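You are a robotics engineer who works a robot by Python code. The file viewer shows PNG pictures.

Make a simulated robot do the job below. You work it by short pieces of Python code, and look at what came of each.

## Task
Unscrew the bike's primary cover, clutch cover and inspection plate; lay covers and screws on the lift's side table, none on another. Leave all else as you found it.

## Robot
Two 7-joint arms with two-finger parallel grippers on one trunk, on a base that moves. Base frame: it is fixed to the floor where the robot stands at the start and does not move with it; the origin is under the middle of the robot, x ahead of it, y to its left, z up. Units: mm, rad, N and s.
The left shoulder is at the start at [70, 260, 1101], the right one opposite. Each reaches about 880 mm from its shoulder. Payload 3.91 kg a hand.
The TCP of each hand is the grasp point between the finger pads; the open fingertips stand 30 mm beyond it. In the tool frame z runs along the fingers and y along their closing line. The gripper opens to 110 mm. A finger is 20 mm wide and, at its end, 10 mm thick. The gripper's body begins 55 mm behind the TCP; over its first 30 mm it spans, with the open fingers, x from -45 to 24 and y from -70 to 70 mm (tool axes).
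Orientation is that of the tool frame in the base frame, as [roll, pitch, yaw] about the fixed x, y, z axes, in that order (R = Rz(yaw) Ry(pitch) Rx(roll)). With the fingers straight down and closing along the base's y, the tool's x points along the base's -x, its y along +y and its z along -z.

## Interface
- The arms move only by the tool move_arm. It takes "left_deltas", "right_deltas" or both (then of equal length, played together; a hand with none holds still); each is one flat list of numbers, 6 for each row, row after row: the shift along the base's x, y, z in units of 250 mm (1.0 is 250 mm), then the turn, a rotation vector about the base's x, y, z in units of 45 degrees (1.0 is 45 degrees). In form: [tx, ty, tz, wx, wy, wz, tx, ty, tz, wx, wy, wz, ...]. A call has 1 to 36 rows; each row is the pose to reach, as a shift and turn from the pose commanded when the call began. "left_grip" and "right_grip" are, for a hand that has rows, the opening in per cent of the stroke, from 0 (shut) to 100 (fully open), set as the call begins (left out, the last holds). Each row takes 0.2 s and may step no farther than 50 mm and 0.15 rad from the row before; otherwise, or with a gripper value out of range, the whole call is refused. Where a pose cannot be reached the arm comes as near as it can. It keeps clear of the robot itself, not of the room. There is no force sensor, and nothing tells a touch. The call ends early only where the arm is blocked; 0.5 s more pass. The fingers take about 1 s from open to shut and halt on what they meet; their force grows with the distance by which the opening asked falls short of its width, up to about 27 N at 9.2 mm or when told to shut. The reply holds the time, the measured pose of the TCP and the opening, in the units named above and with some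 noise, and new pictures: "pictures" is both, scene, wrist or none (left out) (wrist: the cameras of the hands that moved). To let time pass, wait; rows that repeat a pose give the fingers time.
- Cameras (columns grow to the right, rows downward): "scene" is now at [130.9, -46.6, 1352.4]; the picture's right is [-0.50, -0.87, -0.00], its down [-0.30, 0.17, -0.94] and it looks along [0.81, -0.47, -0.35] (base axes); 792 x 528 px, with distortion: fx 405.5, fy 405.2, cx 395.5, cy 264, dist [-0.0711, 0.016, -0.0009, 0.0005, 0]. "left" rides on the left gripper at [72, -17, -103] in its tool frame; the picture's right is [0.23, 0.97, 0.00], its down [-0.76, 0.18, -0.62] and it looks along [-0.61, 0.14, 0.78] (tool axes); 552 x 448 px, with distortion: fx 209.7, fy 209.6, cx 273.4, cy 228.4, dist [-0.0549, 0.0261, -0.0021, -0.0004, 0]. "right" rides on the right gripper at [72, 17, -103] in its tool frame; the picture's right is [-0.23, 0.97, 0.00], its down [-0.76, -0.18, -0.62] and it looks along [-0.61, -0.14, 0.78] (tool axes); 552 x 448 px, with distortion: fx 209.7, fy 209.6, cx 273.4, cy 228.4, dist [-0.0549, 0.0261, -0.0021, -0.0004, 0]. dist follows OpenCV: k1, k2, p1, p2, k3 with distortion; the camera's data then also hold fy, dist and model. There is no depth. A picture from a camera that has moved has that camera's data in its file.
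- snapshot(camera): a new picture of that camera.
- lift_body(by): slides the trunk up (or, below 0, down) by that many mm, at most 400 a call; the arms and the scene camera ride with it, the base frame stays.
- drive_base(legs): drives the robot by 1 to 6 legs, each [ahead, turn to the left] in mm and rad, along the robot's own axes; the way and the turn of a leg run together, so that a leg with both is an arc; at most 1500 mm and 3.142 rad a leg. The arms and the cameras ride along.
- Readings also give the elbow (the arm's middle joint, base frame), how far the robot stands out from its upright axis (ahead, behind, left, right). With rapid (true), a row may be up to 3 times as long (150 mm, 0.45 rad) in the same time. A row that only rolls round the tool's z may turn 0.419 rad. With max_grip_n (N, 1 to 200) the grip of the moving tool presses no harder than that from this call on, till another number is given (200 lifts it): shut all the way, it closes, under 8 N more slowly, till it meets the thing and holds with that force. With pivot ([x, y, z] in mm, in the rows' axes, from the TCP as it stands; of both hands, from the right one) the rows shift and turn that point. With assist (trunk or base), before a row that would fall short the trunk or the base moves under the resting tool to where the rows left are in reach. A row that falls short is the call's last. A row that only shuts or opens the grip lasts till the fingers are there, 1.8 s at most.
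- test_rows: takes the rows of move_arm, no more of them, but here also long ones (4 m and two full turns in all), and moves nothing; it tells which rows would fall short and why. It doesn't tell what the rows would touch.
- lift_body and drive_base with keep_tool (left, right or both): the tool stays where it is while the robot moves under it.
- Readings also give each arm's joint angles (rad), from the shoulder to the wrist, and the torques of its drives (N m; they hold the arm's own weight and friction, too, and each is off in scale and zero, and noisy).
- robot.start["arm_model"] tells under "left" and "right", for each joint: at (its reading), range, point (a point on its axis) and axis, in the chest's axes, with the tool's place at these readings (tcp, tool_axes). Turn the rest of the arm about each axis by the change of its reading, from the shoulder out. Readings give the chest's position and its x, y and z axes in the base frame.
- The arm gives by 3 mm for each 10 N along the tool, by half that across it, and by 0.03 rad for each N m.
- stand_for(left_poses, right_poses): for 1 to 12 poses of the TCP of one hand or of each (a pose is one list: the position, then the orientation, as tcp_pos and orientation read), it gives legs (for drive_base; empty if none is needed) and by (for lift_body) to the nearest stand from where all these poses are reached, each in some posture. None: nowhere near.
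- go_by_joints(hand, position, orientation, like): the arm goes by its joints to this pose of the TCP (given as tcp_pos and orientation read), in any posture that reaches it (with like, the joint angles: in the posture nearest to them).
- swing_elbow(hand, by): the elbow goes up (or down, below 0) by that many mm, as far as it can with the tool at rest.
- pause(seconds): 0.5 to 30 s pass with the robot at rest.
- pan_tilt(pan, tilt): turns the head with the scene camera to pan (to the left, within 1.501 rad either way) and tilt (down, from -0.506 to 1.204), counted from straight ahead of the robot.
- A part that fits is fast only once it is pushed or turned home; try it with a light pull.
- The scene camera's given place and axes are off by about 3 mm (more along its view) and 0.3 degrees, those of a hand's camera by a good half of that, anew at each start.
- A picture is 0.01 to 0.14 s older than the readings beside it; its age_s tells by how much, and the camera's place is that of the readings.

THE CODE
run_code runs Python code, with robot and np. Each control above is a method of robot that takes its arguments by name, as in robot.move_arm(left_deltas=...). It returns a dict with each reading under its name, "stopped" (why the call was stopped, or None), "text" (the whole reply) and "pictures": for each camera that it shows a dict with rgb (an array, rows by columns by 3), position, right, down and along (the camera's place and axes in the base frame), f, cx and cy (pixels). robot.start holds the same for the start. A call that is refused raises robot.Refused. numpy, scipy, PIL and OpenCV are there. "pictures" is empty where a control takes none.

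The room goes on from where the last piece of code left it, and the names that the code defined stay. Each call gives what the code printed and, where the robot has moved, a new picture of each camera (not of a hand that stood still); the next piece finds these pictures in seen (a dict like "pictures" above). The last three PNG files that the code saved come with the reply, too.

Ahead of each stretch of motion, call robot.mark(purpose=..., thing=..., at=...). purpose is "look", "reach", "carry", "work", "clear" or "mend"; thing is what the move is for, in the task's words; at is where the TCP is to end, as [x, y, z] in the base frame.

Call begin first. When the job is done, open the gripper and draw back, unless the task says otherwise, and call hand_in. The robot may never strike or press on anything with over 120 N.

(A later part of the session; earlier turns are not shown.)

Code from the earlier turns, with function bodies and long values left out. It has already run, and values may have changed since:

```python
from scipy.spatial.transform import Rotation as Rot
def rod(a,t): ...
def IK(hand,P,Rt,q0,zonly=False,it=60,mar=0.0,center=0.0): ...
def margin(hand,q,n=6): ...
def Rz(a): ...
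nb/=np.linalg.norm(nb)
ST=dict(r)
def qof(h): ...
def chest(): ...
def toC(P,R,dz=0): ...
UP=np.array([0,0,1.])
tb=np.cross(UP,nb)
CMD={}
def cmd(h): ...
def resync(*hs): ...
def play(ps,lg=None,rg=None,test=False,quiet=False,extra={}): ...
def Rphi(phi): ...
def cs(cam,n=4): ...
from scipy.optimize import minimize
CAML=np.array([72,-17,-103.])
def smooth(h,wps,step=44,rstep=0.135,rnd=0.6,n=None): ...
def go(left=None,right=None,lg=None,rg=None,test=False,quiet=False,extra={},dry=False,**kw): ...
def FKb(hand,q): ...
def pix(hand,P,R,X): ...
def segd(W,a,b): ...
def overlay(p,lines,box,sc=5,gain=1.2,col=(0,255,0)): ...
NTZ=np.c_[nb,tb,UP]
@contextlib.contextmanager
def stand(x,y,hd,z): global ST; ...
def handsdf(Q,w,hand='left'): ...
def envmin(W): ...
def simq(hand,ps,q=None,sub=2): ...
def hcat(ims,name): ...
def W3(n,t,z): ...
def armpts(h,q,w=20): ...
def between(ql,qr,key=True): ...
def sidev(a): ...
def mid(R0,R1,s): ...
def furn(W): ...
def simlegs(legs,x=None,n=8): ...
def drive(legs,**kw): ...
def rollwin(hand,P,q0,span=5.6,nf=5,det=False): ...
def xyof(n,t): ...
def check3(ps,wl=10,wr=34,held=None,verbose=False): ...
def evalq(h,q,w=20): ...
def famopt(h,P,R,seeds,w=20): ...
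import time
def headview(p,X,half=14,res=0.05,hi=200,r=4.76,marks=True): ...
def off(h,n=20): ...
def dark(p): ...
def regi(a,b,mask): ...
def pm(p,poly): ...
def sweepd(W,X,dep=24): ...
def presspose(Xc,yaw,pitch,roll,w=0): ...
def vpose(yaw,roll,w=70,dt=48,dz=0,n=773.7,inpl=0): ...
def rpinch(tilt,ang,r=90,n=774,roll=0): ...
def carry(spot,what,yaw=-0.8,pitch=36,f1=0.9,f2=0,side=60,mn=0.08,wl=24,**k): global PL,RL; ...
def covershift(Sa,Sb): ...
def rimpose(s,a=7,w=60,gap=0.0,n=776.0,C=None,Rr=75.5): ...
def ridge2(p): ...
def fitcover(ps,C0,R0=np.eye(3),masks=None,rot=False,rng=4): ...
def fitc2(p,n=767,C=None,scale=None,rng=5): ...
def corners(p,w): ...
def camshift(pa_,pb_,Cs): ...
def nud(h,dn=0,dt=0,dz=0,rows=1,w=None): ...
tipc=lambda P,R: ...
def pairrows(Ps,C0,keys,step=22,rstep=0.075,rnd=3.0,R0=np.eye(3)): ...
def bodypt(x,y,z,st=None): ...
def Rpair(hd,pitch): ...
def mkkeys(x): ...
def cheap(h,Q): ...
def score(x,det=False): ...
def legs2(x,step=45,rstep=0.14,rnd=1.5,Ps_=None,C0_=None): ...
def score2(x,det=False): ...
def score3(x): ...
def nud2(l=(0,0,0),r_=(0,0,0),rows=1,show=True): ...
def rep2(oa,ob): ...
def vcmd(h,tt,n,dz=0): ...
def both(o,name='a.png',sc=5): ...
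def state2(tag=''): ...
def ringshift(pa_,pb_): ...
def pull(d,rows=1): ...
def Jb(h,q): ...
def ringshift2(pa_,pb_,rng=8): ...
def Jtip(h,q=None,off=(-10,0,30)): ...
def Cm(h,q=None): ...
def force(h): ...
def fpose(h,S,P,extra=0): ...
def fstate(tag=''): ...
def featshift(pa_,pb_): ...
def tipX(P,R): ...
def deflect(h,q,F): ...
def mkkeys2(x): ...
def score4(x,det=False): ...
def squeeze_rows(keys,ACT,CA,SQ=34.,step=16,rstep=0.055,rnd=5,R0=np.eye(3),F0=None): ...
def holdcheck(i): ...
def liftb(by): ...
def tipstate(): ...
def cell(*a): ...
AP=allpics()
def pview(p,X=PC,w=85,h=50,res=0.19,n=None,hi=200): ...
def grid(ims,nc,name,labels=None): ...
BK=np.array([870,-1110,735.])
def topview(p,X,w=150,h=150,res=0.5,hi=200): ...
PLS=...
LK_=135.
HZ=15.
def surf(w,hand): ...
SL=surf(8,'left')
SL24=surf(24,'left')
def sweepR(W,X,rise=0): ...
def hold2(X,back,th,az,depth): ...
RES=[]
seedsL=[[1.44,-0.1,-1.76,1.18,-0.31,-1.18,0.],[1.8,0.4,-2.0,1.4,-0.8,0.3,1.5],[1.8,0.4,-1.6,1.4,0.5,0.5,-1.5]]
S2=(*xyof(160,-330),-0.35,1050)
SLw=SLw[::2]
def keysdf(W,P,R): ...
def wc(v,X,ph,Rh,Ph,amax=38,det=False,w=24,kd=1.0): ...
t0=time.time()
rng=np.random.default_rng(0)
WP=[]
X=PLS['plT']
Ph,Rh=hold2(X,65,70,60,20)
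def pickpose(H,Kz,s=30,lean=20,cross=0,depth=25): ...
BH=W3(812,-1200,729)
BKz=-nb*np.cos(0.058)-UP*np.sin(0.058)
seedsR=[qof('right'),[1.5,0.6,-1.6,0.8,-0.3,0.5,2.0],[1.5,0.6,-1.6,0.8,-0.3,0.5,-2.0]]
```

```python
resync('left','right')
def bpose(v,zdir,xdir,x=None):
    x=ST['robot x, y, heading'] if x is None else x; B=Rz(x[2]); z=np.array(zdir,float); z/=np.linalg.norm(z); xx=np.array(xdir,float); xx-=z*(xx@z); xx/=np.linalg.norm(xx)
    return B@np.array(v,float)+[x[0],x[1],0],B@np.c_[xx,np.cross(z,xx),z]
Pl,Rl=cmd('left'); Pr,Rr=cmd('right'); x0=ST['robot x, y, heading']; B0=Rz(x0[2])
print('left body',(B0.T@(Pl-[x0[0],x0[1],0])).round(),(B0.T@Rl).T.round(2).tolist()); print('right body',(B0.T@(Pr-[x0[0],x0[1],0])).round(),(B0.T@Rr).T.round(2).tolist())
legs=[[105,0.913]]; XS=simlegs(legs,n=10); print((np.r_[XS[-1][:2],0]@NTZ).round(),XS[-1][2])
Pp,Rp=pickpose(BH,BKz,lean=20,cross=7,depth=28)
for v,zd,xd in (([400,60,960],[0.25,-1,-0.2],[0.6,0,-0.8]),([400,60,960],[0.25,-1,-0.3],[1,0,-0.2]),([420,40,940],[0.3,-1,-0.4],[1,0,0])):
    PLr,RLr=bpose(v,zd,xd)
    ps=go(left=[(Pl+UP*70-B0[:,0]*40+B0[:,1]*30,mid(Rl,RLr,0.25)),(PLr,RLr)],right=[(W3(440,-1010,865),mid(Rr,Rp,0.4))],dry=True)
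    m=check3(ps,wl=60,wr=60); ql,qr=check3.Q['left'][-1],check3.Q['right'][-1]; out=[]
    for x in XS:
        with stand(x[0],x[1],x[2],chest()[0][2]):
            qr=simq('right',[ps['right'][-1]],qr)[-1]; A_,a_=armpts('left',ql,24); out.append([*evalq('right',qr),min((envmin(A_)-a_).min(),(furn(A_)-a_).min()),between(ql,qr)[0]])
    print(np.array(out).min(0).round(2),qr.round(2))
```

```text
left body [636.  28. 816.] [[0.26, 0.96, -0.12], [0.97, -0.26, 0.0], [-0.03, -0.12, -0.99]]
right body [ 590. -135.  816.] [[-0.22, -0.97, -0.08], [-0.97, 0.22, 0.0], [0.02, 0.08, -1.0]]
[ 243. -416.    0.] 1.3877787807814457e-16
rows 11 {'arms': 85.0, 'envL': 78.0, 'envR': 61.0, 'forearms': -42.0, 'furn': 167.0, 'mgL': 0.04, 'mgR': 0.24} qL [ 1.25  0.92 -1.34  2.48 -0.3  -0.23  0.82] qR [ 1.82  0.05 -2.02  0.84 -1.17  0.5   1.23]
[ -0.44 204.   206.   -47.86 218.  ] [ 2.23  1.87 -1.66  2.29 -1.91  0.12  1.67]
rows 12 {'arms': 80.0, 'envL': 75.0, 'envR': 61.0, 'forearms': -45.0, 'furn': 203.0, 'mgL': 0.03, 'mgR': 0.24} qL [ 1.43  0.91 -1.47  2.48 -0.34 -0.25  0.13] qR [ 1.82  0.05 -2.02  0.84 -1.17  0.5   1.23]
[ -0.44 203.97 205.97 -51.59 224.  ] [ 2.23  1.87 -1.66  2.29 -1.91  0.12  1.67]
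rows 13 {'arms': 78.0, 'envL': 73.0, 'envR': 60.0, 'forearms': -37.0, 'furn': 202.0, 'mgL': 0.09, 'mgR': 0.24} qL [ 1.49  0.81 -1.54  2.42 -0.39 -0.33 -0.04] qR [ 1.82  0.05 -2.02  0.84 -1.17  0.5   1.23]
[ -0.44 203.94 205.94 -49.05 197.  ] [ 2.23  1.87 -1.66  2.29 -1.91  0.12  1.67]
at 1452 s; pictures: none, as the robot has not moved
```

```python
def Kframe(Kz,Kx):
    Kz=np.array(Kz,float); Kz/=np.linalg.norm(Kz); Kx=np.array(Kx,float); Kx=Kx-Kz*(Kx@Kz); Kx/=np.linalg.norm(Kx); return np.c_[Kx,np.cross(Kz,Kx),Kz]
K0=Kframe(BKz,tb)            # key at rest: y axis = down
print((K0.T@NTZ).round(2))
PK=(K0.T@(Pp-BH),K0.T@Rp)    # right pick grip in key axes
def leftgrip(psi,th=90,s=68,depth=18):
    th=np.radians(th); side=np.array([np.sin(psi),np.cos(psi),0.]); ez=np.array([0,0,1.]); z=ez*np.cos(th)-side*np.sin(th); x=ez*np.sin(th)+side*np.cos(th); return ez*s-z*depth,np.c_[x,np.cross(z,x),z]
def finalgrip(sg): return np.array([0,0,-HZ]),Rz(0 if sg>0 else np.pi)
def inK(H,K,g): return H+K@g[0],K@g[1]
SR8=surf(8,'right'); SR32=surf(32,'right')
for psi in(-60,-40,-20,0,20,40,60):
    for th in(90,75):
        gl=leftgrip(np.radians(psi),th); W=SL24@gl[1].T+gl[0]
        print(psi,th,'vs pick',handsdf((W-PK[0])@PK[1],22,'right').min().round(),'vs final',[handsdf((W-finalgrip(s)[0])@finalgrip(s)[1],32,'right').min().round() for s in(1,-1)],end=' | ')
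    print()
S1=(*xyof(243,-416),0.,1054); x1=S1[:3]
rng=np.random.default_rng(1); out=[]; t0=time.time()
for nm,SS in(('S1',S1),('S2',(*xyof(150,-388),-0.28,1054))):
  with stand(*SS):
    B=Rz(SS[2]); o_=[]
    for it in range(260):
        v=np.array([rng.uniform(330,470) if nm=='S1' else rng.uniform(380,540),rng.uniform(-160,60),rng.uniform(880,1080)]); H=B@v+[SS[0],SS[1],0]
        pit=rng.uniform(0.2,1.9); yaw=rng.uniform(-0.6,0.6); Kz=B@Rz(yaw)@np.array([np.cos(pit),0,-np.sin(pit)]); a=rng.uniform(-0.7,0.7)
        Ky=rod(Kz,a)@(B@Rz(yaw)@np.array([0,1.,0])); K=np.c_[np.cross(Ky,Kz),Ky,Kz]; psi=rng.uniform(-0.9,0.9); th=rng.choice([90,80])
        ok=True; qs=[]; sc=9
        for h,g,sd in(('right',PK,[1.6,0.8,-1.8,1.8,-0.3,0.3,1.0]),('left',leftgrip(psi,th),[1.6,0.8,-1.6,2.0,-0.3,0,0.5])):
            q=IK(h,*toC(*inK(H,K,g)),sd,center=0.3,mar=0.1)
            if q is None: ok=False; break
            qs.append(q); m,fa,fu=evalq(h,q); A_,a_=armpts(h,q,24); sc=min(sc,m,(envmin(A_)-a_).min()/120,fu/150)
        if not ok: continue
        b=None
        for sg in(1,-1):
            P_,R_=inK(H,K,finalgrip(sg)); q=IK('right',*toC(P_-Kz*40,R_),qs[0],center=0.3,mar=0.1)
            if q is not None:
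                s2=min(evalq('right',q)[0],evalq('right',q)[2]/150)
                if b is None or s2>b[0]: b=(s2,sg,q)
        if b is None: continue
        o_.append((round(min(sc,b[0]),2),v.round(),round(pit,2),round(yaw,2),round(a,2),round(psi,2),th,b[1],qs[0].round(2),qs[1].round(2),b[2].round(2)))
    o_.sort(key=lambda x:-x[0]); print(nm,len(o_))
    for x in o_[:7]: print(*x)
print(time.time()-t0)
```

```text
[[ 0.    1.   -0.  ]
 [ 0.06  0.   -1.  ]
 [-1.   -0.   -0.06]]
-60 90 vs pick 9.0 vs final [np.float64(42.0), np.float64(42.0)] | -60 75 vs pick 7.0 vs final [np.float64(35.0), np.float64(35.0)] | 
-40 90 vs pick 8.0 vs final [np.float64(42.0), np.float64(42.0)] | -40 75 vs pick 10.0 vs final [np.float64(32.0), np.float64(32.0)] | 
-20 90 vs pick 10.0 vs final [np.float64(42.0), np.float64(42.0)] | -20 75 vs pick 12.0 vs final [np.float64(31.0), np.float64(31.0)] | 
0 90 vs pick 11.0 vs final [np.float64(42.0), np.float64(42.0)] | 0 75 vs pick 13.0 vs final [np.float64(32.0), np.float64(32.0)] | 
20 90 vs pick 8.0 vs final [np.float64(42.0), np.float64(42.0)] | 20 75 vs pick 11.0 vs final [np.float64(31.0), np.float64(31.0)] | 
40 90 vs pick 8.0 vs final [np.float64(42.0), np.float64(42.0)] | 40 75 vs pick 9.0 vs final [np.float64(32.0), np.float64(32.0)] | 
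60 90 vs pick 7.0 vs final [np.float64(42.0), np.float64(42.0)] | 60 75 vs pick 3.0 vs final [np.float64(35.0), np.float64(35.0)] | 
S1 91
0.25 [424. -12. 997.] 1.8 -0.05 -0.53 -0.45 90 -1 [ 0.76  0.63 -1.    1.95 -0.19  0.74  1.41] [ 0.89  0.71 -1.06  2.24 -0.39  0.06  1.43] [ 2.42 -0.01 -2.    1.57 -1.1   1.07 -0.44]
0.15 [ 364.   -7. 1001.] 1.58 0.22 -0.43 -0.66 90 -1 [ 0.86  0.61 -1.06  1.98 -0.32  0.86  1.23] [ 0.85  0.74 -1.08  2.36 -0.36  0.02  1.21] [ 2.46  0.07 -1.71  1.93 -1.12  0.81 -0.24]
0.14 [ 368. -158. 1009.] 1.42 0.4 -0.31 -0.51 80 1 [ 0.89  0.91 -1.02  1.9  -0.3   1.32  1.15] [ 1.13  0.25 -1.26  2.29 -0.53 -0.68  1.34] [ 2.5   0.53 -1.65  2.3  -1.25  0.7   2.75]
0.13 [ 363. -152. 1034.] 1.82 -0.33 -0.47 -0.27 90 -1 [ 0.57  1.21 -1.02  2.39  0.26  0.56  1.46] [ 1.06  0.31 -1.17  2.19 -0.48 -0.15  1.56] [ 2.51  0.45 -1.87  1.97 -1.25  1.05 -0.14]
0.12 [ 433.   51. 1017.] 1.74 0.44 0.2 0.04 90 -1 [ 0.86  0.56 -1.04  2.08 -0.2   0.29  1.34] [ 0.83  0.89 -1.04  2.4  -0.2  -0.13  1.38] [ 2.54 -0.28 -2.16  1.35 -0.97  1.25 -0.17]
0.12 [372.  22. 996.] 0.76 0.04 -0.05 0.08 80 -1 [ 0.89  0.64 -1.11  2.07 -0.2   0.53  0.36] [ 0.89  0.82 -1.05  2.39 -0.29 -0.2   0.46] [ 2.75 -0.24 -1.57  2.39 -1.22  0.15  1.01]
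0.1 [ 423. -127. 1031.] 1.19 0.05 -0.11 0.29 80 -1 [ 0.87  0.97 -1.02  2.01 -0.02  0.84  0.98] [ 0.93  0.28 -1.16  2.26 -0.2  -0.8   0.73] [ 2.56  0.39 -1.71  2.25 -1.26  0.49  0.17]
S2 134
0.27 [ 530.  -41. 1078.] 1.42 0.38 0.45 0.8 80 -1 [ 0.93  0.68 -0.99  1.92  0.01  0.41  1.16] [ 1.25  0.46 -1.12  2.24 -0.55 -0.91  1.5 ] [ 2.54  0.01 -2.07  1.38 -1.2   0.91 -0.15]
0.27 [ 405.  -34. 1063.] 1.13 0.59 0.6 -0.01 90 -1 [ 0.75  0.67 -1.05  2.14  0.15  0.49  0.82] [ 1.32  0.67 -1.11  2.24 -0.6   0.03  1.22] [ 2.51  0.34 -1.55  2.16 -1.17  0.47  0.49]
0.25 [440. -97. 996.] 1.57 -0.18 -0.3 -0.88 90 -1 [ 0.73  0.92 -1.01  2.08 -0.    0.62  1.21] [ 1.32  0.22 -1.41  1.35 -0.64  1.13  0.93] [ 2.44  0.24 -1.9   1.87 -1.21  0.77 -0.06]
0.23 [479. -21. 990.] 0.92 -0.04 -0.18 -0.2 80 -1 [ 1.02  0.65 -1.12  1.73 -0.24  0.81  0.55] [ 1.13  0.6  -1.12  1.89 -0.52  0.21  0.58] [ 2.51 -0.02 -1.81  2.15 -1.23  0.12  0.43]
0.22 [ 469. -124. 1028.] 1.4 0.33 -0.39 -0.78 80 -1 [ 1.15  0.68 -1.15  1.5  -0.41  1.46  1.07] [ 1.26  0.37 -1.17  1.88 -0.61  0.06  1.19] [ 2.49  0.36 -1.87  1.91 -1.24  0.65 -0.71]
0.22 [431.  12. 945.] 1.27 -0.0 -0.41 -0.13 80 -1 [ 0.93  0.57 -1.15  1.74 -0.36  0.86  0.77] [ 0.76  0.74 -1.06  2.26 -0.29 -0.2   0.79] [ 2.39 -0.03 -1.77  2.01 -1.16  0.38  0.08]
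0.22 [ 486.  -18. 1017.] 1.61 0.28 0.07 -0.22 90 -1 [ 0.87  0.66 -1.    1.91 -0.16  0.58  1.26] [ 1.    0.62 -1.03  1.96 -0.45  0.29  1.24] [ 2.47 -0.06 -2.08  1.44 -1.16  0.99 -0.31]
33.21840739250183
at 1452 s; pictures: none, as the robot has not moved
```

```python
def armclear(h,q,w=24):
    A_,a_=armpts(h,q,w); return min((envmin(A_)-a_).min(),(furn(A_)-a_).min())
def driveclear(h,q,XS,z=None):
    z=chest()[0][2] if z is None else z; c=[]
    for x in XS:
        with stand(x[0],x[1],x[2],z): c.append(armclear(h,q))
    return min(c)
print('now',armclear('left',qof('left')))
rng=np.random.default_rng(2); out=[]; t0=time.time(); x0=ST['robot x, y, heading']
while time.time()-t0<45:
    v=[rng.uniform(360,480),rng.uniform(-120,120),rng.uniform(880,1150)]; yaw=rng.uniform(-1.4,0); pit=rng.uniform(-0.5,0.6)
    zd=np.array([np.cos(yaw)*np.cos(pit),np.sin(yaw)*np.cos(pit),-np.sin(pit)]); xd=rod(zd,rng.uniform(-1.6,1.6))@np.array([0,0,-1.])
    PLr,RLr=bpose(v,zd,xd); f=rng.uniform(0.2,0.8); via=Pl+(PLr-Pl)*rng.uniform(0.1,0.5)+UP*rng.uniform(30,120)+B0[:,1]*rng.uniform(-40,20)
    rows=smooth('left',[(via,mid(Rl,RLr,f)),(PLr,RLr)]); Q=simq('left',rows,sub=1); m=min(margin('left',q,7) for q in Q)
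    if m<0.1: continue
    c=min(armclear('left',q) for q in Q[1::2]); 
    if c<15: continue
    d=driveclear('left',Q[-1],XS[::2]); out.append((min(c,d,m*200),round(m,2),round(c),round(d),np.round(v),round(yaw,2),round(pit,2),len(rows),Q[-1].round(2),rows,via,f,PLr,RLr))
out.sort(key=lambda x:-x[0]); print(len(out))
for x in out[:10]: print(*x[1:9])
TK=out
```

```text
now 56.25968787127772
106
0.22 115 65 [ 395. -115. 1043.] -0.98 0.59 10 [ 2.04  0.07 -1.39  2.26 -1.14 -0.46  1.83]
0.22 45 63 [ 392. -104. 1099.] -1.08 0.43 13 [ 2.05  0.21 -1.33  2.29 -0.99 -0.47  1.86]
0.22 122 85 [ 465.  -50. 1112.] -0.67 0.5 10 [ 2.2   0.2  -1.43  2.2  -1.25 -0.42  1.81]
0.21 103 70 [ 421.  -30. 1142.] -1.02 0.55 11 [ 2.14  0.41 -1.28  2.23 -1.03 -0.13  1.12]
0.21 60 56 [ 392.   -0. 1135.] -1.17 0.6 11 [ 2.13  0.53 -1.25  2.3  -0.96  0.03  1.15]
0.16 113 156 [ 361.  -84. 1150.] -0.85 0.49 12 [ 2.32  0.12 -1.22  2.32 -1.3  -0.27  2.35]
0.16 88 69 [ 478.  -47. 1106.] -0.65 0.36 10 [ 2.13  0.2  -1.43  2.25 -1.31 -0.64  2.34]
0.14 80 80 [ 439.  -82. 1051.] -0.74 0.33 10 [ 2.09  0.05 -1.54  2.36 -1.33 -0.84  2.5 ]
0.15 32 28 [ 391. -106. 1082.] -1.12 0.29 14 [ 1.98  0.25 -1.44  2.36 -0.76 -0.69  1.1 ]
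0.21 41 28 [ 455.    7. 1147.] -1.01 0.52 10 [ 2.02  0.52 -1.18  2.19 -1.08 -0.09  1.95]
at 1452 s; pictures: none, as the robot has not moved
```

```python
t0=time.time()
for (n_,t_,hd_) in ((150,-388,-0.28),(140,-392,-0.2),(125,-385,-0.24),(150,-395,-0.15),(130,-395,-0.15),(165,-392,-0.25)):
    for z_ in (1030,1060,1100):
        with stand(*xyof(n_,t_),hd_,z_):
            print((n_,t_,hd_,z_),[rollwin('right',PLS[k]-nb*132,np.array([1.9,0.6,-2.1,1.78,-0.3,-0.8,0.]),nf=3,span=5.6) for k in('plL','plR')])
print(time.time()-t0)
```

```text
(150, -388, -0.28, 1030) [(0.22, -1.1, 0.22, 162), (0.39, -1.45, 0.39, 187)]
(150, -388, -0.28, 1060) [(0.24, -1.1, 0.24, 196), (0.24, -2.15, 0.24, 216)]
(150, -388, -0.28, 1100) [(0.18, -1.45, 0.18, 208), (0.1, -2.15, 0.1, 243)]
(140, -392, -0.2, 1030) [(0.27, -1.1, 0.27, 149), (0.36, -1.45, 0.36, 185)]
(140, -392, -0.2, 1060) [(0.28, -1.8, 0.28, 194), (0.31, -1.8, 0.31, 219)]
(140, -392, -0.2, 1100) [(0.25, -1.45, 0.25, 215), (0.18, -2.15, 0.18, 252)]
(125, -385, -0.24, 1030) [(0.26, -0.75, 0.26, 173), (0.15, -0.75, 0.15, 165)]
(125, -385, -0.24, 1060) [(0.24, -1.8, 0.24, 181), (0.14, -2.5, 0.14, 185)]
(125, -385, -0.24, 1100) [(0.2, -1.1, 0.2, 193), (0.01, -1.1, 0.01, 219)]
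(150, -395, -0.15, 1030) [(0.2, -1.45, 0.2, 125), (0.22, -1.45, 0.22, 187)]
(150, -395, -0.15, 1060) [(0.23, -1.45, 0.23, 191), (0.23, -1.8, 0.23, 180)]
(150, -395, -0.15, 1100) [(0.22, -1.45, 0.22, 215), (0.19, -2.15, 0.19, 239)]
(130, -395, -0.15, 1030) [(0.25, -1.1, 0.25, 147), (0.35, -1.45, 0.35, 181)]
(130, -395, -0.15, 1060) [(0.28, -1.45, 0.28, 198), (0.36, -1.8, 0.36, 214)]
(130, -395, -0.15, 1100) [(0.26, -1.8, 0.26, 209), (0.21, -2.15, 0.21, 254)]
(165, -392, -0.25, 1030) [(0.23, -1.45, 0.23, 132), (0.32, -1.45, 0.32, 181)]
(165, -392, -0.25, 1060) [(0.23, -1.45, 0.23, 170), (0.32, -1.8, 0.32, 220)]
(165, -392, -0.25, 1100) [(0.21, -1.45, 0.21, 218), (0.28, -2.15, 0.28, 258)]
9.939752578735352
at 1452 s; pictures: none, as the robot has not moved
```

```python
S2=(*xyof(135,-395),-0.2,1054); B2=Rz(S2[2]); O2=np.array([S2[0],S2[1],0.])
qT=TK[2][8].copy(); qPick=np.array([1.53,0.95,-1.97,0.65,-0.85,0.3,1.3])
def score_q(h,q): return min(margin(h,q,7),armclear(h,q)/120)
def simpath(h,q,wps,sub=1,**k):
    old=CMD[h]; P,R,_=FKb(h,q); CMD[h]=(P,R); rows=smooth(h,wps,**k); CMD[h]=old; return rows,simq(h,rows,q,sub=sub)
rng=np.random.default_rng(3); C1=[]; t0=time.time(); n=0
with stand(*S2):
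    PT,RT,_=FKb('left',qT); PP,RP,_=FKb('right',qPick); Pup=PP+UP*130; qup=simq('right',[(PP+UP*130*s,RP) for s in(0.3,0.6,1)],qPick)[-1]
    while time.time()-t0<70:
        n+=1
        v=np.array([rng.uniform(430,600),rng.uniform(-260,20),rng.uniform(900,1120)]); H=B2@v+O2
        yaw=rng.uniform(-0.2,1.5); pit=rng.uniform(-0.7,0.3); zr=B2@np.array([np.cos(yaw)*np.cos(pit),np.sin(yaw)*np.cos(pit),-np.sin(pit)])
        xr=rod(zr,rng.uniform(-2.2,2.2))@(-UP); xr-=zr*(xr@zr); xr/=np.linalg.norm(xr); Rr_=np.c_[xr,np.cross(zr,xr),zr]; K=Rr_@PK[1].T
        psi=rng.uniform(-1.05,1.05); th=85; Pl_,Rl_=inK(H,K,leftgrip(psi,th)); Pr_=inK(H,K,PK)[0]
        al=Rot.from_matrix(Rl_@RT.T).magnitude()
        if al>1.5: continue
        rl,Ql=simpath('left',qT,[(Pl_-Rl_[:,2]*50,Rl_),(Pl_,Rl_)],rstep=0.2,step=60); ml=min(margin('left',q,7) for q in Ql)
        if ml<0.15 or np.linalg.norm(FKb('left',Ql[-1])[0]-Pl_)>3: continue
        rr,Qr=simpath('right',qup,[(Pr_,Rr_)],rstep=0.2,step=60); mr=min(margin('right',q,7) for q in Qr)
        if mr<0.15 or np.linalg.norm(FKb('right',Qr[-1])[0]-Pr_)>3: continue
        sc=min(ml,mr,armclear('left',Ql[-1])/120,min(armclear('right',q) for q in Qr[::3])/120)
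        if sc>0.15: C1.append((sc,v,H,K,psi,Ql[-1],Qr[-1],len(rl),len(rr)))
C1.sort(key=lambda x:-x[0]); print(n,len(C1))
for c in C1[:14]: print(round(c[0],2),c[1].round(),'Kz',(B2.T@c[3][:,2]).round(2),'Ky',(B2.T@c[3][:,1]).round(2),'psi',round(c[4],2),c[5].round(2),c[6].round(2),c[7],c[8])
```

```text
17083 350
0.36 [ 519. -232. 1053.] Kz [ 0.53  0.09 -0.84] Ky [0.17 0.96 0.21] psi 0.35 [ 1.36  0.12 -1.33  1.56 -0.31 -0.07  0.79] [ 1.2   0.99 -1.7   1.66  1.02  0.83  1.28] 6 13
0.35 [ 492. -252. 1062.] Kz [ 0.52 -0.27 -0.81] Ky [0.57 0.82 0.1 ] psi 0.49 [ 1.29 -0.04 -1.3   1.25 -0.23  0.46  0.63] [ 1.44  1.28 -1.99  2.08  0.84  0.43  0.77] 8 12
0.35 [ 541. -244. 1009.] Kz [ 0.38 -0.14 -0.91] Ky [ 0.22  0.97 -0.06] psi 0.23 [ 1.21  0.01 -1.32  1.26 -0.19  0.32  0.76] [ 1.25  1.11 -1.69  1.68  0.65  0.85  1.21] 8 12
0.35 [ 528. -186. 1076.] Kz [ 0.48  0.1  -0.87] Ky [0.15 0.97 0.2 ] psi 0.34 [ 1.39  0.23 -1.29  1.66 -0.36 -0.06  0.91] [ 1.25  0.94 -1.67  1.74  0.87  0.73  1.24] 6 13
0.34 [ 498. -184.  984.] Kz [ 0.16  0.12 -0.98] Ky [0.51 0.84 0.18] psi 0.34 [ 1.32  0.2  -1.36  1.51 -0.51  0.37  1.06] [ 1.09  1.   -1.95  2.12  1.07  0.26  0.95] 8 11
0.34 [ 546. -250.  974.] Kz [-0.03 -0.13 -0.99] Ky [ 0.09  0.99 -0.13] psi 0.07 [ 1.14 -0.01 -1.32  1.26 -0.24  0.35  1.09] [ 1.17  1.15 -1.61  1.7   0.48  0.86  1.5 ] 9 11
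0.34 [ 517. -219. 1083.] Kz [ 0.13 -0.13 -0.98] Ky [ 0.2   0.97 -0.11] psi 0.13 [ 1.29  0.09 -1.24  1.49 -0.31  0.24  1.13] [ 1.46  1.24 -1.71  1.98  0.43  0.59  1.41] 9 11
0.34 [ 570. -220. 1073.] Kz [ 0.25 -0.41 -0.88] Ky [ 0.73  0.67 -0.1 ] psi 0.99 [ 1.1  -0.05 -1.2   1.27  0.05  0.3   0.88] [ 1.48  1.22 -1.8   2.14  0.53 -0.05  0.83] 9 10
0.34 [ 515. -257.  971.] Kz [ 0.39 -0.2  -0.9 ] Ky [ 0.18  0.97 -0.13] psi 0.12 [ 1.13 -0.04 -1.35  1.21 -0.15  0.4   0.67] [ 1.24  1.16 -1.74  1.68  0.61  0.95  1.13] 8 12
0.34 [ 482. -230. 1066.] Kz [ 0.36 -0.43 -0.83] Ky [ 0.21  0.9  -0.37] psi -0.14 [ 1.23 -0.06 -1.26  1.19 -0.22  0.68  0.7 ] [ 1.67  1.33 -1.73  1.98  0.04  0.74  1.08] 9 11
0.34 [ 524. -255. 1007.] Kz [ 0.15  0.05 -0.99] Ky [0.48 0.87 0.11] psi 0.71 [ 1.23  0.06 -1.36  1.58 -0.24 -0.18  1.09] [ 1.2   1.17 -1.91  1.99  0.96  0.39  1.21] 7 11
0.34 [ 511. -236. 1008.] Kz [ 0.38 -0.17 -0.91] Ky [0.48 0.88 0.03] psi 0.48 [ 1.17  0.04 -1.32  1.36 -0.19  0.3   0.75] [ 1.29  1.19 -1.92  1.97  0.83  0.48  0.95] 8 11
0.34 [ 564. -256. 1051.] Kz [ 0.03 -0.03 -1.  ] Ky [ 0.69  0.72 -0.01] psi 0.79 [ 1.32 -0.   -1.28  1.3  -0.35  0.22  1.2 ] [ 1.34  1.23 -1.85  2.17  0.77 -0.06  1.14] 8 10
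0.34 [ 471. -206.  961.] Kz [ 0.31 -0.16 -0.94] Ky [ 0.25  0.96 -0.08] psi -0.17 [ 1.25  0.04 -1.4   1.24 -0.43  0.7   0.69] [ 1.26  1.18 -1.92  1.97  0.66  0.67  0.98] 9 11
at 1452 s; pictures: none, as the robot has not moved
```

```python
def keypts(H,K): return np.r_[H+np.linspace(-40,40,7)[:,None]*K[:,0],H+np.linspace(12,120,10)[:,None]*K[:,2]],np.r_[np.full(7,9.),np.full(10,3.3)]
def handgap(pl,pr,wl=8,wr=32):
    W=(SL if wl<15 else SL24)@pl[1].T+pl[0]; return handsdf((W-pr[0])@pr[1],wr,'right').min()
rng=np.random.default_rng(4); C2=[]; t0=time.time(); n=0
cand=[c for c in C1 if c[0]>0.28 and abs(c[4])<0.6][:40]
with stand(*S2):
    while time.time()-t0<80:
        n+=1; c=cand[rng.integers(len(cand))]; _,v1,H1_,K1,psi,ql,qr,_,_=c; gl=leftgrip(psi,85)
        v=np.array([rng.uniform(470,600),rng.uniform(-230,0),rng.uniform(940,1100)]); H=B2@v+O2
        pit=rng.uniform(-0.1,1.0); yaw=rng.uniform(0,0.8); Kz=B2@np.array([np.cos(yaw)*np.cos(pit),np.sin(yaw)*np.cos(pit),-np.sin(pit)])
        cr=np.cross(K1[:,2],Kz); K=rod(Kz,rng.uniform(-0.5,0.5))@rod(cr/np.linalg.norm(cr),np.arccos(K1[:,2]@Kz))@K1
        rl,Ql=simpath('left',ql,[inK(H,K,gl)],rstep=0.2,step=60); ml=min(margin('left',q,7) for q in Ql)
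        if ml<0.2: continue
        P1,R1=inK(H1_,K1,PK)
        for sg in(1,-1):
            P2,R2=inK(H,K,finalgrip(sg))
            rr,Qr=simpath('right',qr,[(P1-R1[:,2]*40,R1),(P2-Kz*42,R2),(P2,R2)],rstep=0.2,step=60); mr=min(margin('right',q,7) for q in Qr)
            if mr<0.15 or np.linalg.norm(FKb('right',Qr[-1])[0]-P2)>3: continue
            kp,kr=keypts(H,K); sc=min(ml,mr,armclear('left',Ql[-1])/120,min(armclear('right',q) for q in Qr[::3])/120,(envmin(kp)-kr).min()/120)
            if sc<0.15: continue
            rs,Qs=simpath('right',Qr[-1],[(PLS['plR']-nb*(LK_+20),Rphi(np.pi))],rstep=0.2,step=60); ms=min(margin('right',q,7) for q in Qs)
            C2.append((min(sc,ms)-0.004*(len(rr)+len(rl)+len(rs)),round(sc,2),round(ms,2),c,H,K,sg,v,round(pit,2),round(yaw,2),Ql[-1],Qr[-1],Qs[-1],len(rl),len(rr),len(rs)))
C2.sort(key=lambda x:-x[0]); print(n,len(C2))
for x in C2[:10]: print(x[1],x[2],'H1',x[3][1].round(),(B2.T@x[3][3][:,2]).round(2),round(x[3][4],2),'H2',x[7].round(),x[8],x[9],x[6],x[10].round(2),x[11].round(2),x[12].round(2),x[13:])
```

```text
1251 197
0.26 0.29 H1 [ 471. -180. 1003.] [ 0.87 -0.3  -0.38] 0.57 H2 [ 588.   -5. 1083.] 0.74 0.42 -1 [ 1.13  0.59 -1.09  1.92 -0.11 -0.33  0.44] [ 2.57  0.12 -2.21  1.87 -0.63 -0.01  0.16] [ 1.89  0.22 -2.11  2.2   0.27 -1.6   1.86] (5, 13, 16)
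0.29 0.23 H1 [ 550. -212.  957.] [ 0.    0.03 -1.  ] 0.37 H2 [ 539.  -62. 1088.] 0.77 0.69 -1 [ 1.88  0.38 -1.51  1.49 -0.84  0.53  0.9 ] [ 2.36  0.51 -1.81  2.04 -0.88  0.03  0.73] [ 1.55  0.31 -1.56  2.2  -0.51 -1.6   2.07] (5, 13, 12)
0.42 0.26 H1 [569. -72. 996.] [-0.02  0.05 -1.  ] 0.3 H2 [ 534.  -25. 1013.] 0.88 0.18 -1 [ 1.19  0.63 -1.31  1.89 -0.13  0.01  0.6 ] [ 2.49  0.06 -2.07  2.03 -0.93 -0.03  0.39] [ 1.47  0.29 -1.44  2.2  -0.68 -1.61  2.11] (4, 17, 16)
0.26 0.24 H1 [ 519. -232. 1053.] [ 0.53  0.09 -0.84] 0.35 H2 [519.  -4. 974.] 0.8 0.35 -1 [ 1.19  0.71 -1.35  1.96 -0.19 -0.04  0.53] [ 2.52 -0.02 -2.23  2.15 -0.68 -0.26  0.6 ] [ 1.82  0.26 -2.    2.21  0.1  -1.6   1.9 ] (5, 15, 15)
0.19 0.23 H1 [ 482. -230. 1066.] [ 0.36 -0.43 -0.83] -0.14 H2 [ 578.  -91. 1073.] 0.04 0.77 1 [ 2.08  0.24 -1.62  1.62 -0.97 -0.08  0.76] [ 1.75  0.87 -1.68  2.23 -0.07 -0.58  2.31] [ 1.67  0.3  -1.76  2.2  -0.24 -1.6   2.  ] (9, 9, 4)
0.32 0.22 H1 [ 514. -216. 1111.] [ 0.38 -0.38 -0.84] 0.31 H2 [ 531.  -86. 1024.] 0.86 0.37 -1 [ 1.36  0.5  -1.35  1.85 -0.34 -0.09  0.73] [ 2.37  0.38 -1.91  2.15 -1.02 -0.1   0.35] [ 1.86  0.24 -2.06  2.2   0.19 -1.6   1.88] (4, 13, 15)
0.23 0.22 H1 [ 519. -232. 1053.] [ 0.53  0.09 -0.84] 0.35 H2 [ 542. -146. 1033.] 0.94 0.39 -1 [ 1.41  0.33 -1.34  1.68 -0.43 -0.02  0.82] [ 2.62  0.41 -2.33  2.11 -0.65  0.09  0.33] [ 1.82  0.26 -1.99  2.21  0.09 -1.6   1.91] (2, 14, 15)
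0.21 0.22 H1 [ 549.  -90. 1053.] [-0.04 -0.1  -0.99] 0.03 H2 [ 528.  -68. 1083.] 0.83 0.69 -1 [ 1.89  0.33 -1.57  1.42 -0.83  0.69  0.89] [ 2.4   0.49 -1.85  2.05 -0.89  0.1   0.54] [ 1.69  0.3  -1.78  2.2  -0.21 -1.6   1.99] (5, 13, 13)
0.16 0.24 H1 [ 482. -230. 1066.] [ 0.36 -0.43 -0.83] -0.14 H2 [ 573.  -48. 1072.] 0.11 0.69 1 [ 1.44  0.58 -1.36  2.01 -0.14 -0.63  0.06] [ 1.87  0.7  -1.72  2.25 -0.28 -0.79  1.83] [ 1.66  0.3  -1.73  2.2  -0.28 -1.6   2.01] (9, 6, 3)
0.22 0.29 H1 [ 548. -102. 1006.] [ 0.03 -0.03 -1.  ] 0.48 H2 [ 589.  -15. 1060.] 0.87 0.27 -1 [ 1.27  0.6  -1.27  1.79 -0.14 -0.04  0.66] [ 2.46  0.1  -2.07  1.79 -0.89  0.08  0.23] [ 1.55  0.31 -1.57  2.2  -0.5  -1.6   2.07] (4, 16, 16)
at 1452 s; pictures: none, as the robot has not moved
```

```python
Rm=pickpose(BH,BKz,lean=38,cross=14)[1]; Pm=W3(490,-1020,860)
tk=TK[2]; ps=go(left=[(tk[10],mid(Rl,tk[13],tk[11])),(tk[12],tk[13])],right=[(Pm,Rm)],dry=True)
m=check3(ps,wl=60,wr=60); r=play(ps,test=True); ql,qr=check3.Q['left'][-1],check3.Q['right'][-1]
for x in XS[::2]:
    with stand(x[0],x[1],x[2],chest()[0][2]):
        qr=simq('right',[ps['right'][-1]],qr)[-1]; print(qr.round(2),famopt('right',Pm,Rm,[qr]),round(armclear('left',ql)))
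```

```text
rows 10 {'arms': 47.0, 'envL': 88.0, 'envR': 60.0, 'forearms': 131.0, 'furn': 202.0, 'mgL': 0.22, 'mgR': 0.28} qL [ 2.21  0.2  -1.44  2.2  -1.23 -0.42  1.81] qR [ 1.66  0.34 -1.76  1.28 -0.71 -0.05  1.45]
every row is in reach
[ 1.66  0.34 -1.76  1.28 -0.71 -0.05  1.45] (np.float64(0.74), np.float64(0.74), 208, 202, array([ 1.66,  0.34, -1.76,  1.28, -0.71, -0.05,  1.45])) 173
[ 1.67  0.67 -1.75  1.63 -0.75 -0.22  1.56] (np.float64(0.73), np.float64(0.73), 208, 202, array([ 1.72,  0.66, -1.84,  1.63, -0.7 , -0.2 ,  1.6 ])) 146
[ 1.71  1.   -1.76  1.91 -0.8  -0.33  1.65] (np.float64(0.61), np.float64(0.61), 208, 202, array([ 1.65,  1.  , -1.67,  1.91, -0.85, -0.34,  1.64])) 120
[ 1.75  1.34 -1.78  2.14 -0.87 -0.39  1.7 ] (np.float64(0.38), np.float64(0.38), 208, 202, array([ 1.31,  1.34, -1.23,  2.13, -1.02, -0.41,  1.68])) 111
[ 1.81  1.72 -1.75  2.31 -0.98 -0.38  1.67] (np.float64(0.21), np.float64(0.21), 208, 202, array([ 0.52,  1.82, -0.76,  2.31, -0.61, -0.38,  1.68])) 100
[ 1.84  2.13 -1.63  2.4  -1.09 -0.29  1.57] (np.float64(0.12), np.float64(0.12), 208, 202, array([ 1.2 ,  2.14, -1.46,  2.39, -0.58, -0.31,  1.54])) 85
at 1452 s; pictures: scene
```

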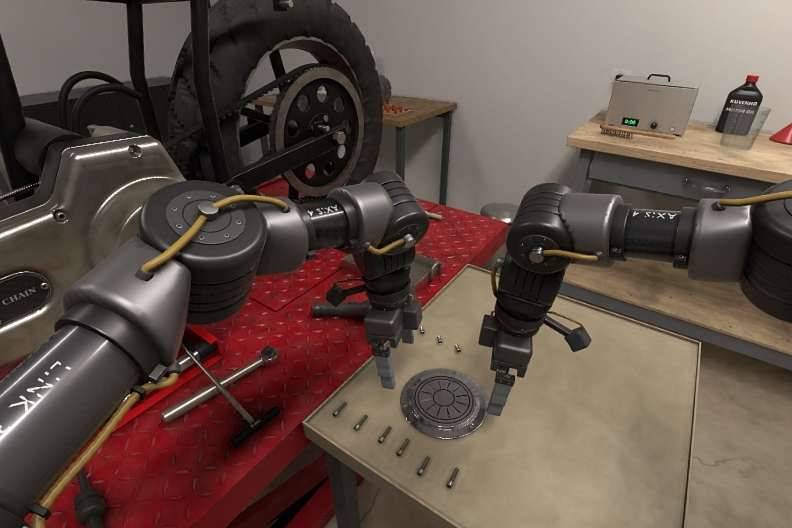

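```python
Pm=W3(528,-1062,862)
ps=go(left=[(tk[10],mid(Rl,tk[13],tk[11])),(tk[12],tk[13])],right=[(Pm,Rm)],dry=True)
m=check3(ps,wl=60,wr=60); r=play(ps,test=True)
if 'every row' in r['text'] and m[6]>0.15:
    robot.mark(purpose='reach',thing='blue hex key in the tray',at=[float(v) for v in Pp])
    r=play(ps,lg=24,rg=18); S_=cs('scene',6)
    c=driveclear('left',qof('left'),XS); print('left clearance on the drive',c)
    if c>45 and not r['stopped']: drive(legs,keep_tool='right')
    grid([topview(S_,BK),topview(cs('right',6),BK)],2,'a.png')
```

```text
rows 10 {'arms': 39.0, 'envL': 88.0, 'envR': 60.0, 'forearms': 131.0, 'furn': 204.0, 'mgL': 0.22, 'mgR': 0.28} qL [ 2.21  0.2  -1.44  2.2  -1.23 -0.42  1.81] qR [ 1.65  0.18 -1.8   0.89 -0.69  0.14  1.33]
every row is in reach
left t 1454.8 pos [ 435.1 -744.6 1113.5] err [-0.6 -0.2  1.1] rot err [ 0.003 -0.003  0.01 ] w 23.3 q [ 2.24  0.2  -1.47  2.2  -1.21 -0.41  1.83]
right t 1454.8 pos [  629.4 -1004.6   863.6] err [0.8 1.2 1.6] rot err [-0.002  0.006 -0.001] w 18.0 q [ 1.65  0.17 -1.79  0.89 -0.7   0.14  1.34]
left clearance on the drive 86.29201834599189
base [ 245. -417.] 0.001
left t 1462.8 pos [ 747.  -443.9 1112.1] err [-1.7 -3.4 -0.3] rot err [ 0.    -0.    -0.001] w 23.3 q [ 2.24  0.2  -1.48  2.21 -1.2  -0.42  1.83]
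right t 1462.8 pos [  627.4 -1006.3   862.9] err [-1.2 -0.5  0.9] rot err [-0.002 -0.    -0.009] w 18.0 q [ 1.81  2.02 -1.66  2.22 -1.01 -0.27  1.49]
at 1463 s; pictures: scene, right, left, a.png
```

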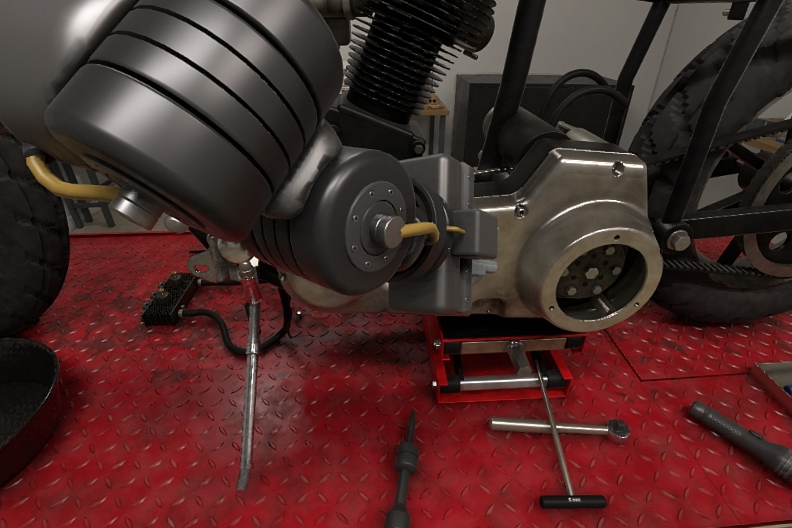

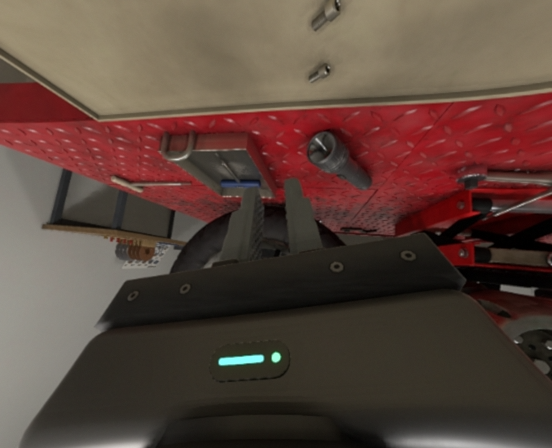

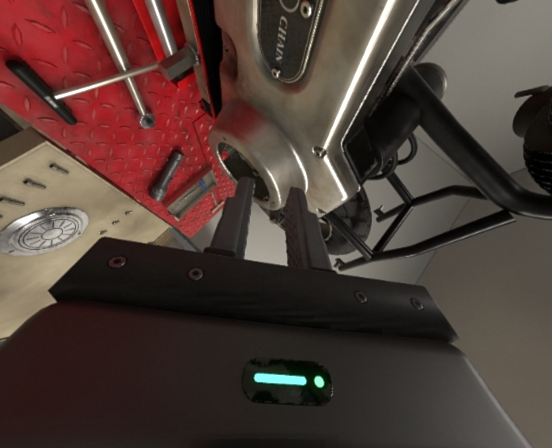

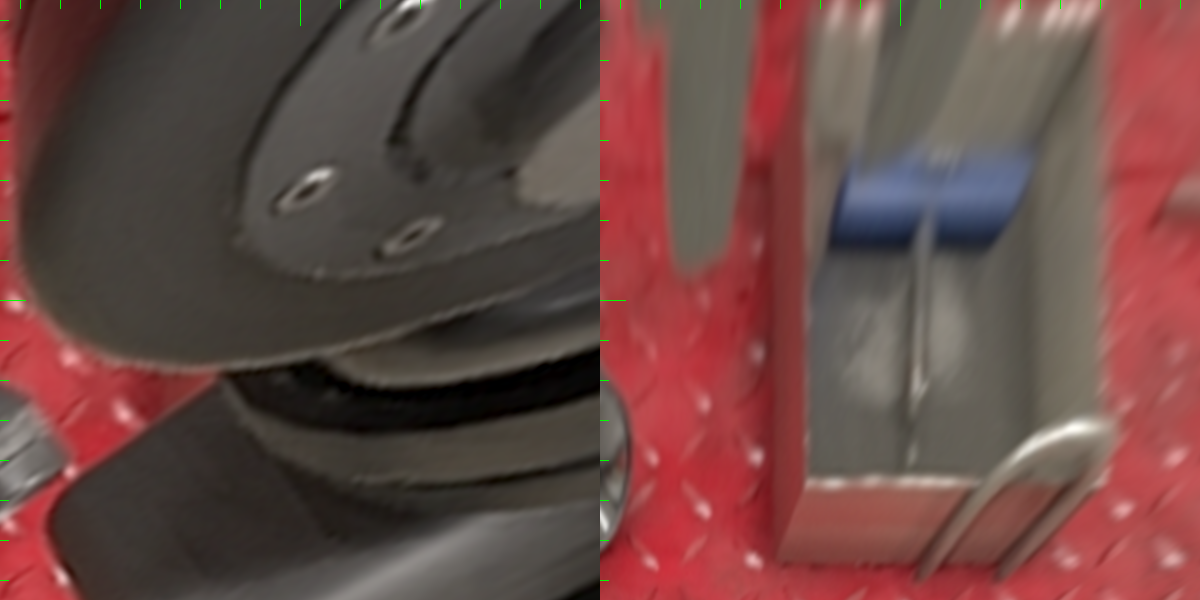

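```python
RB0=cs('right',10); LB0=cs('left',10)
BH=W3(812,-1204,731); Pp,Rp=pickpose(BH,BKz,lean=20,cross=7,depth=28)
Phv=Pp-Rp[:,2]*42
ps=go(right=[(W3(665,-1150,865),mid(Rm,Rp,0.7)),(Phv,Rp)],dry=True,rnd=0.9); m=check3(ps,wl=24,wr=18); r=play(ps,test=True)
if 'every row' in r['text'] and m[6]>0.15:
    play(ps); RB1=cs('right',12)
    grid([topview(RB1,BH-nb*50,w=100,h=110,res=0.3),topview(RB0,BH-nb*50,w=100,h=110,res=0.3)],2,'a.png'); overlay(RB1,[[BH+tb*43,BH-tb*43],[BH,BH+BKz*120]],(150,20,400,260),4,gain=1.3).save('b.png')
```

```text
rows 8 {'arms': 319.0, 'envL': 82.0, 'envR': 14.0, 'forearms': 129.0, 'furn': 151.0, 'mgL': 0.26, 'mgR': 0.32} qL [ 2.24  0.2  -1.48  2.21 -1.2  -0.42  1.83] qR [ 1.6   1.07 -1.79  0.73 -1.02  0.21  1.19]
every row is in reach
right t 1464.9 pos [  865.2 -1118.    792. ] err [-1.6 -0.9 -1.1] rot err [-0.004  0.007 -0.007] w 18.0 q [ 1.6   1.08 -1.77  0.72 -1.04  0.19  1.18]
at 1465 s; pictures: scene, right, a.png, b.png
```

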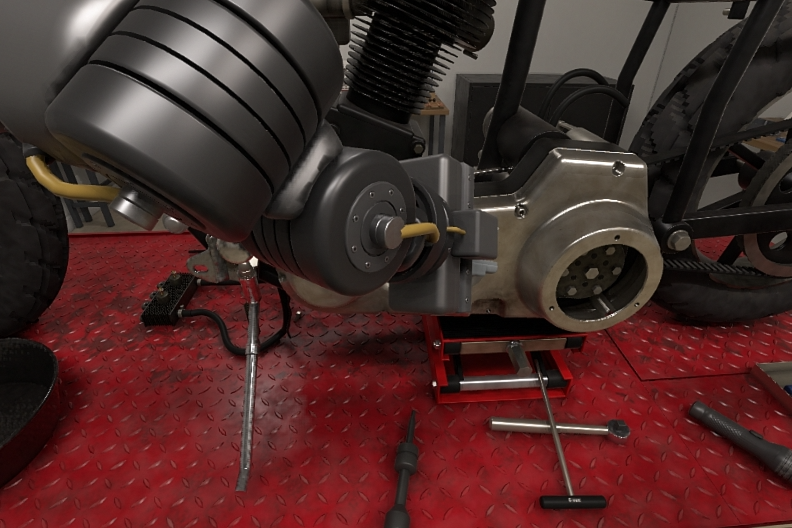

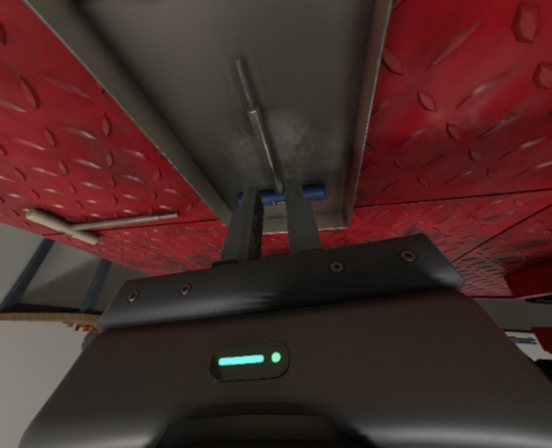

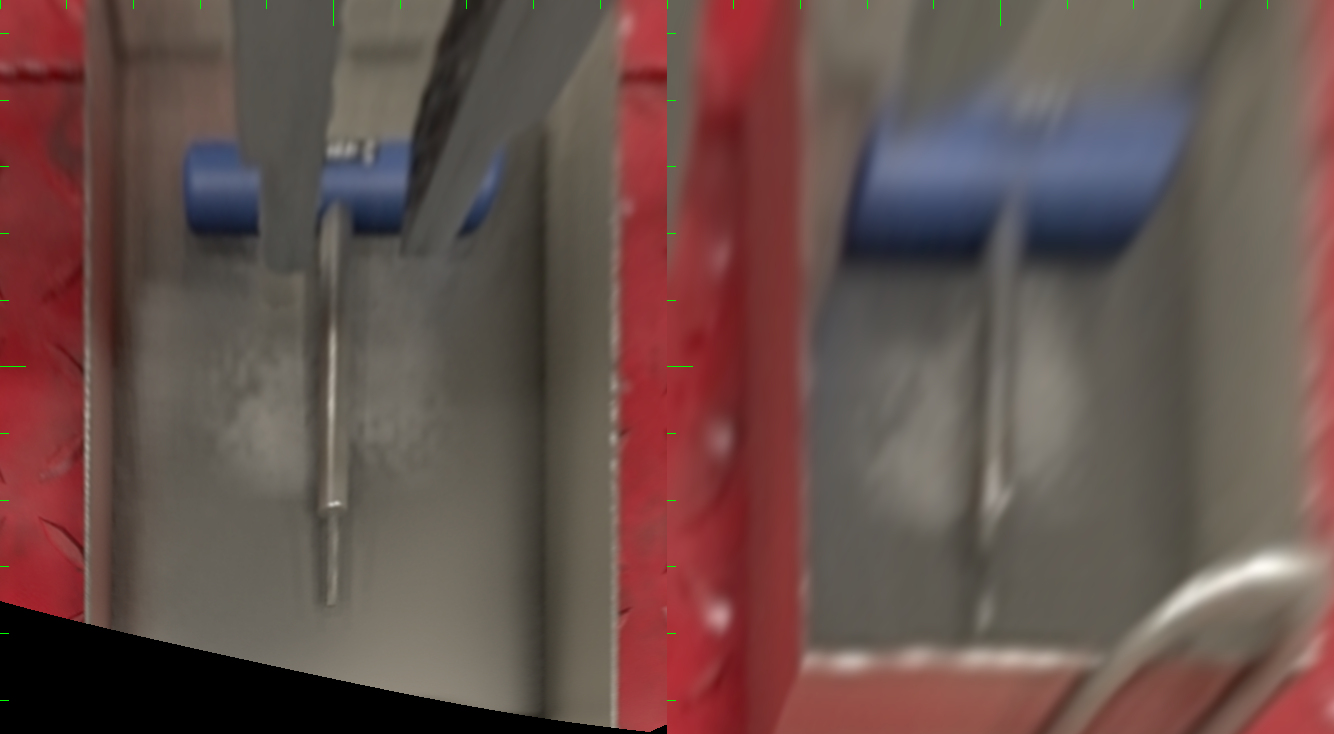

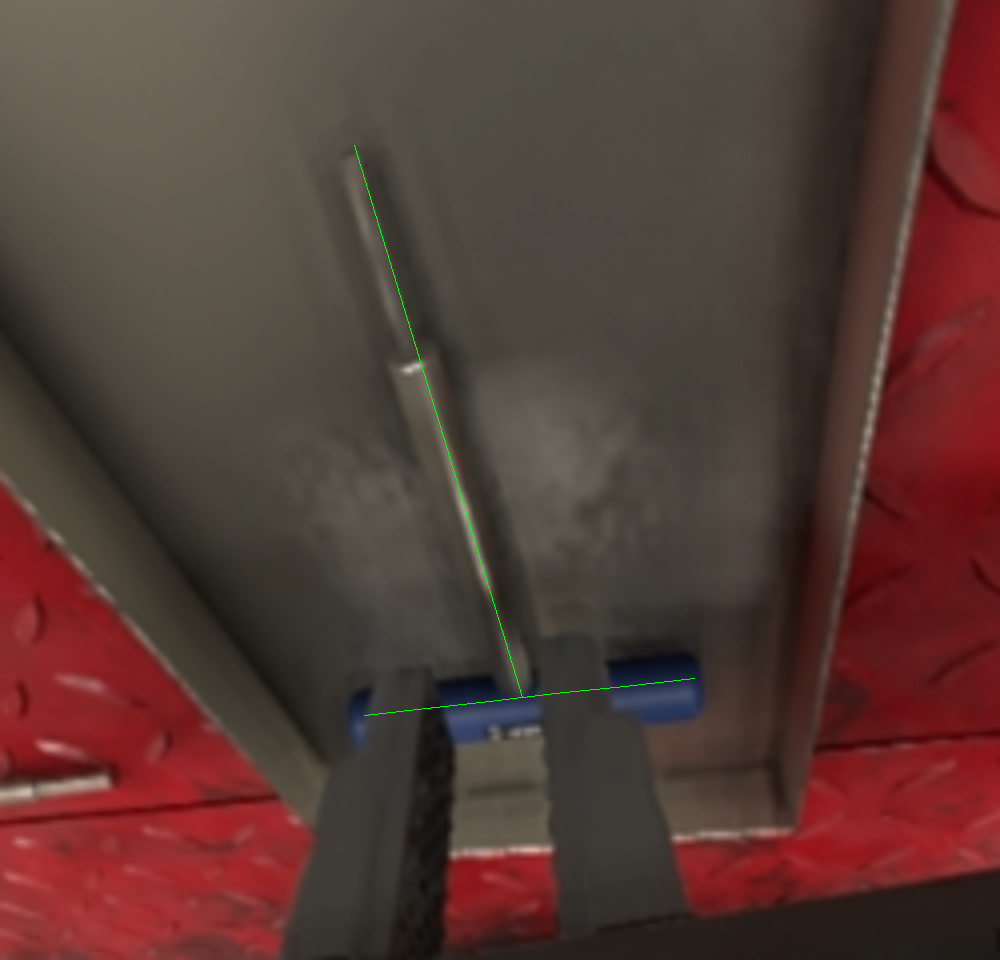

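```python
RB1=cs('right',40)
a=overlay(RB1,[],(262,192,298,214),22,gain=1.6)
b=topview(RB1,W3(702,-1204,724),w=15,h=24,res=0.06,hi=140)
CL=AP['g.CL1']
c=[headview(CL,W3(822.3,*v),half=8,res=0.03,hi=230,r=1.5) for v in((-437.5,1012.4),(-493.7,1031.1),(-493.8,993.6))]
hcat([a,b],'a.png'); hcat(c,'b.png')
```

```text
at 1465 s; pictures: a.png, b.png
```

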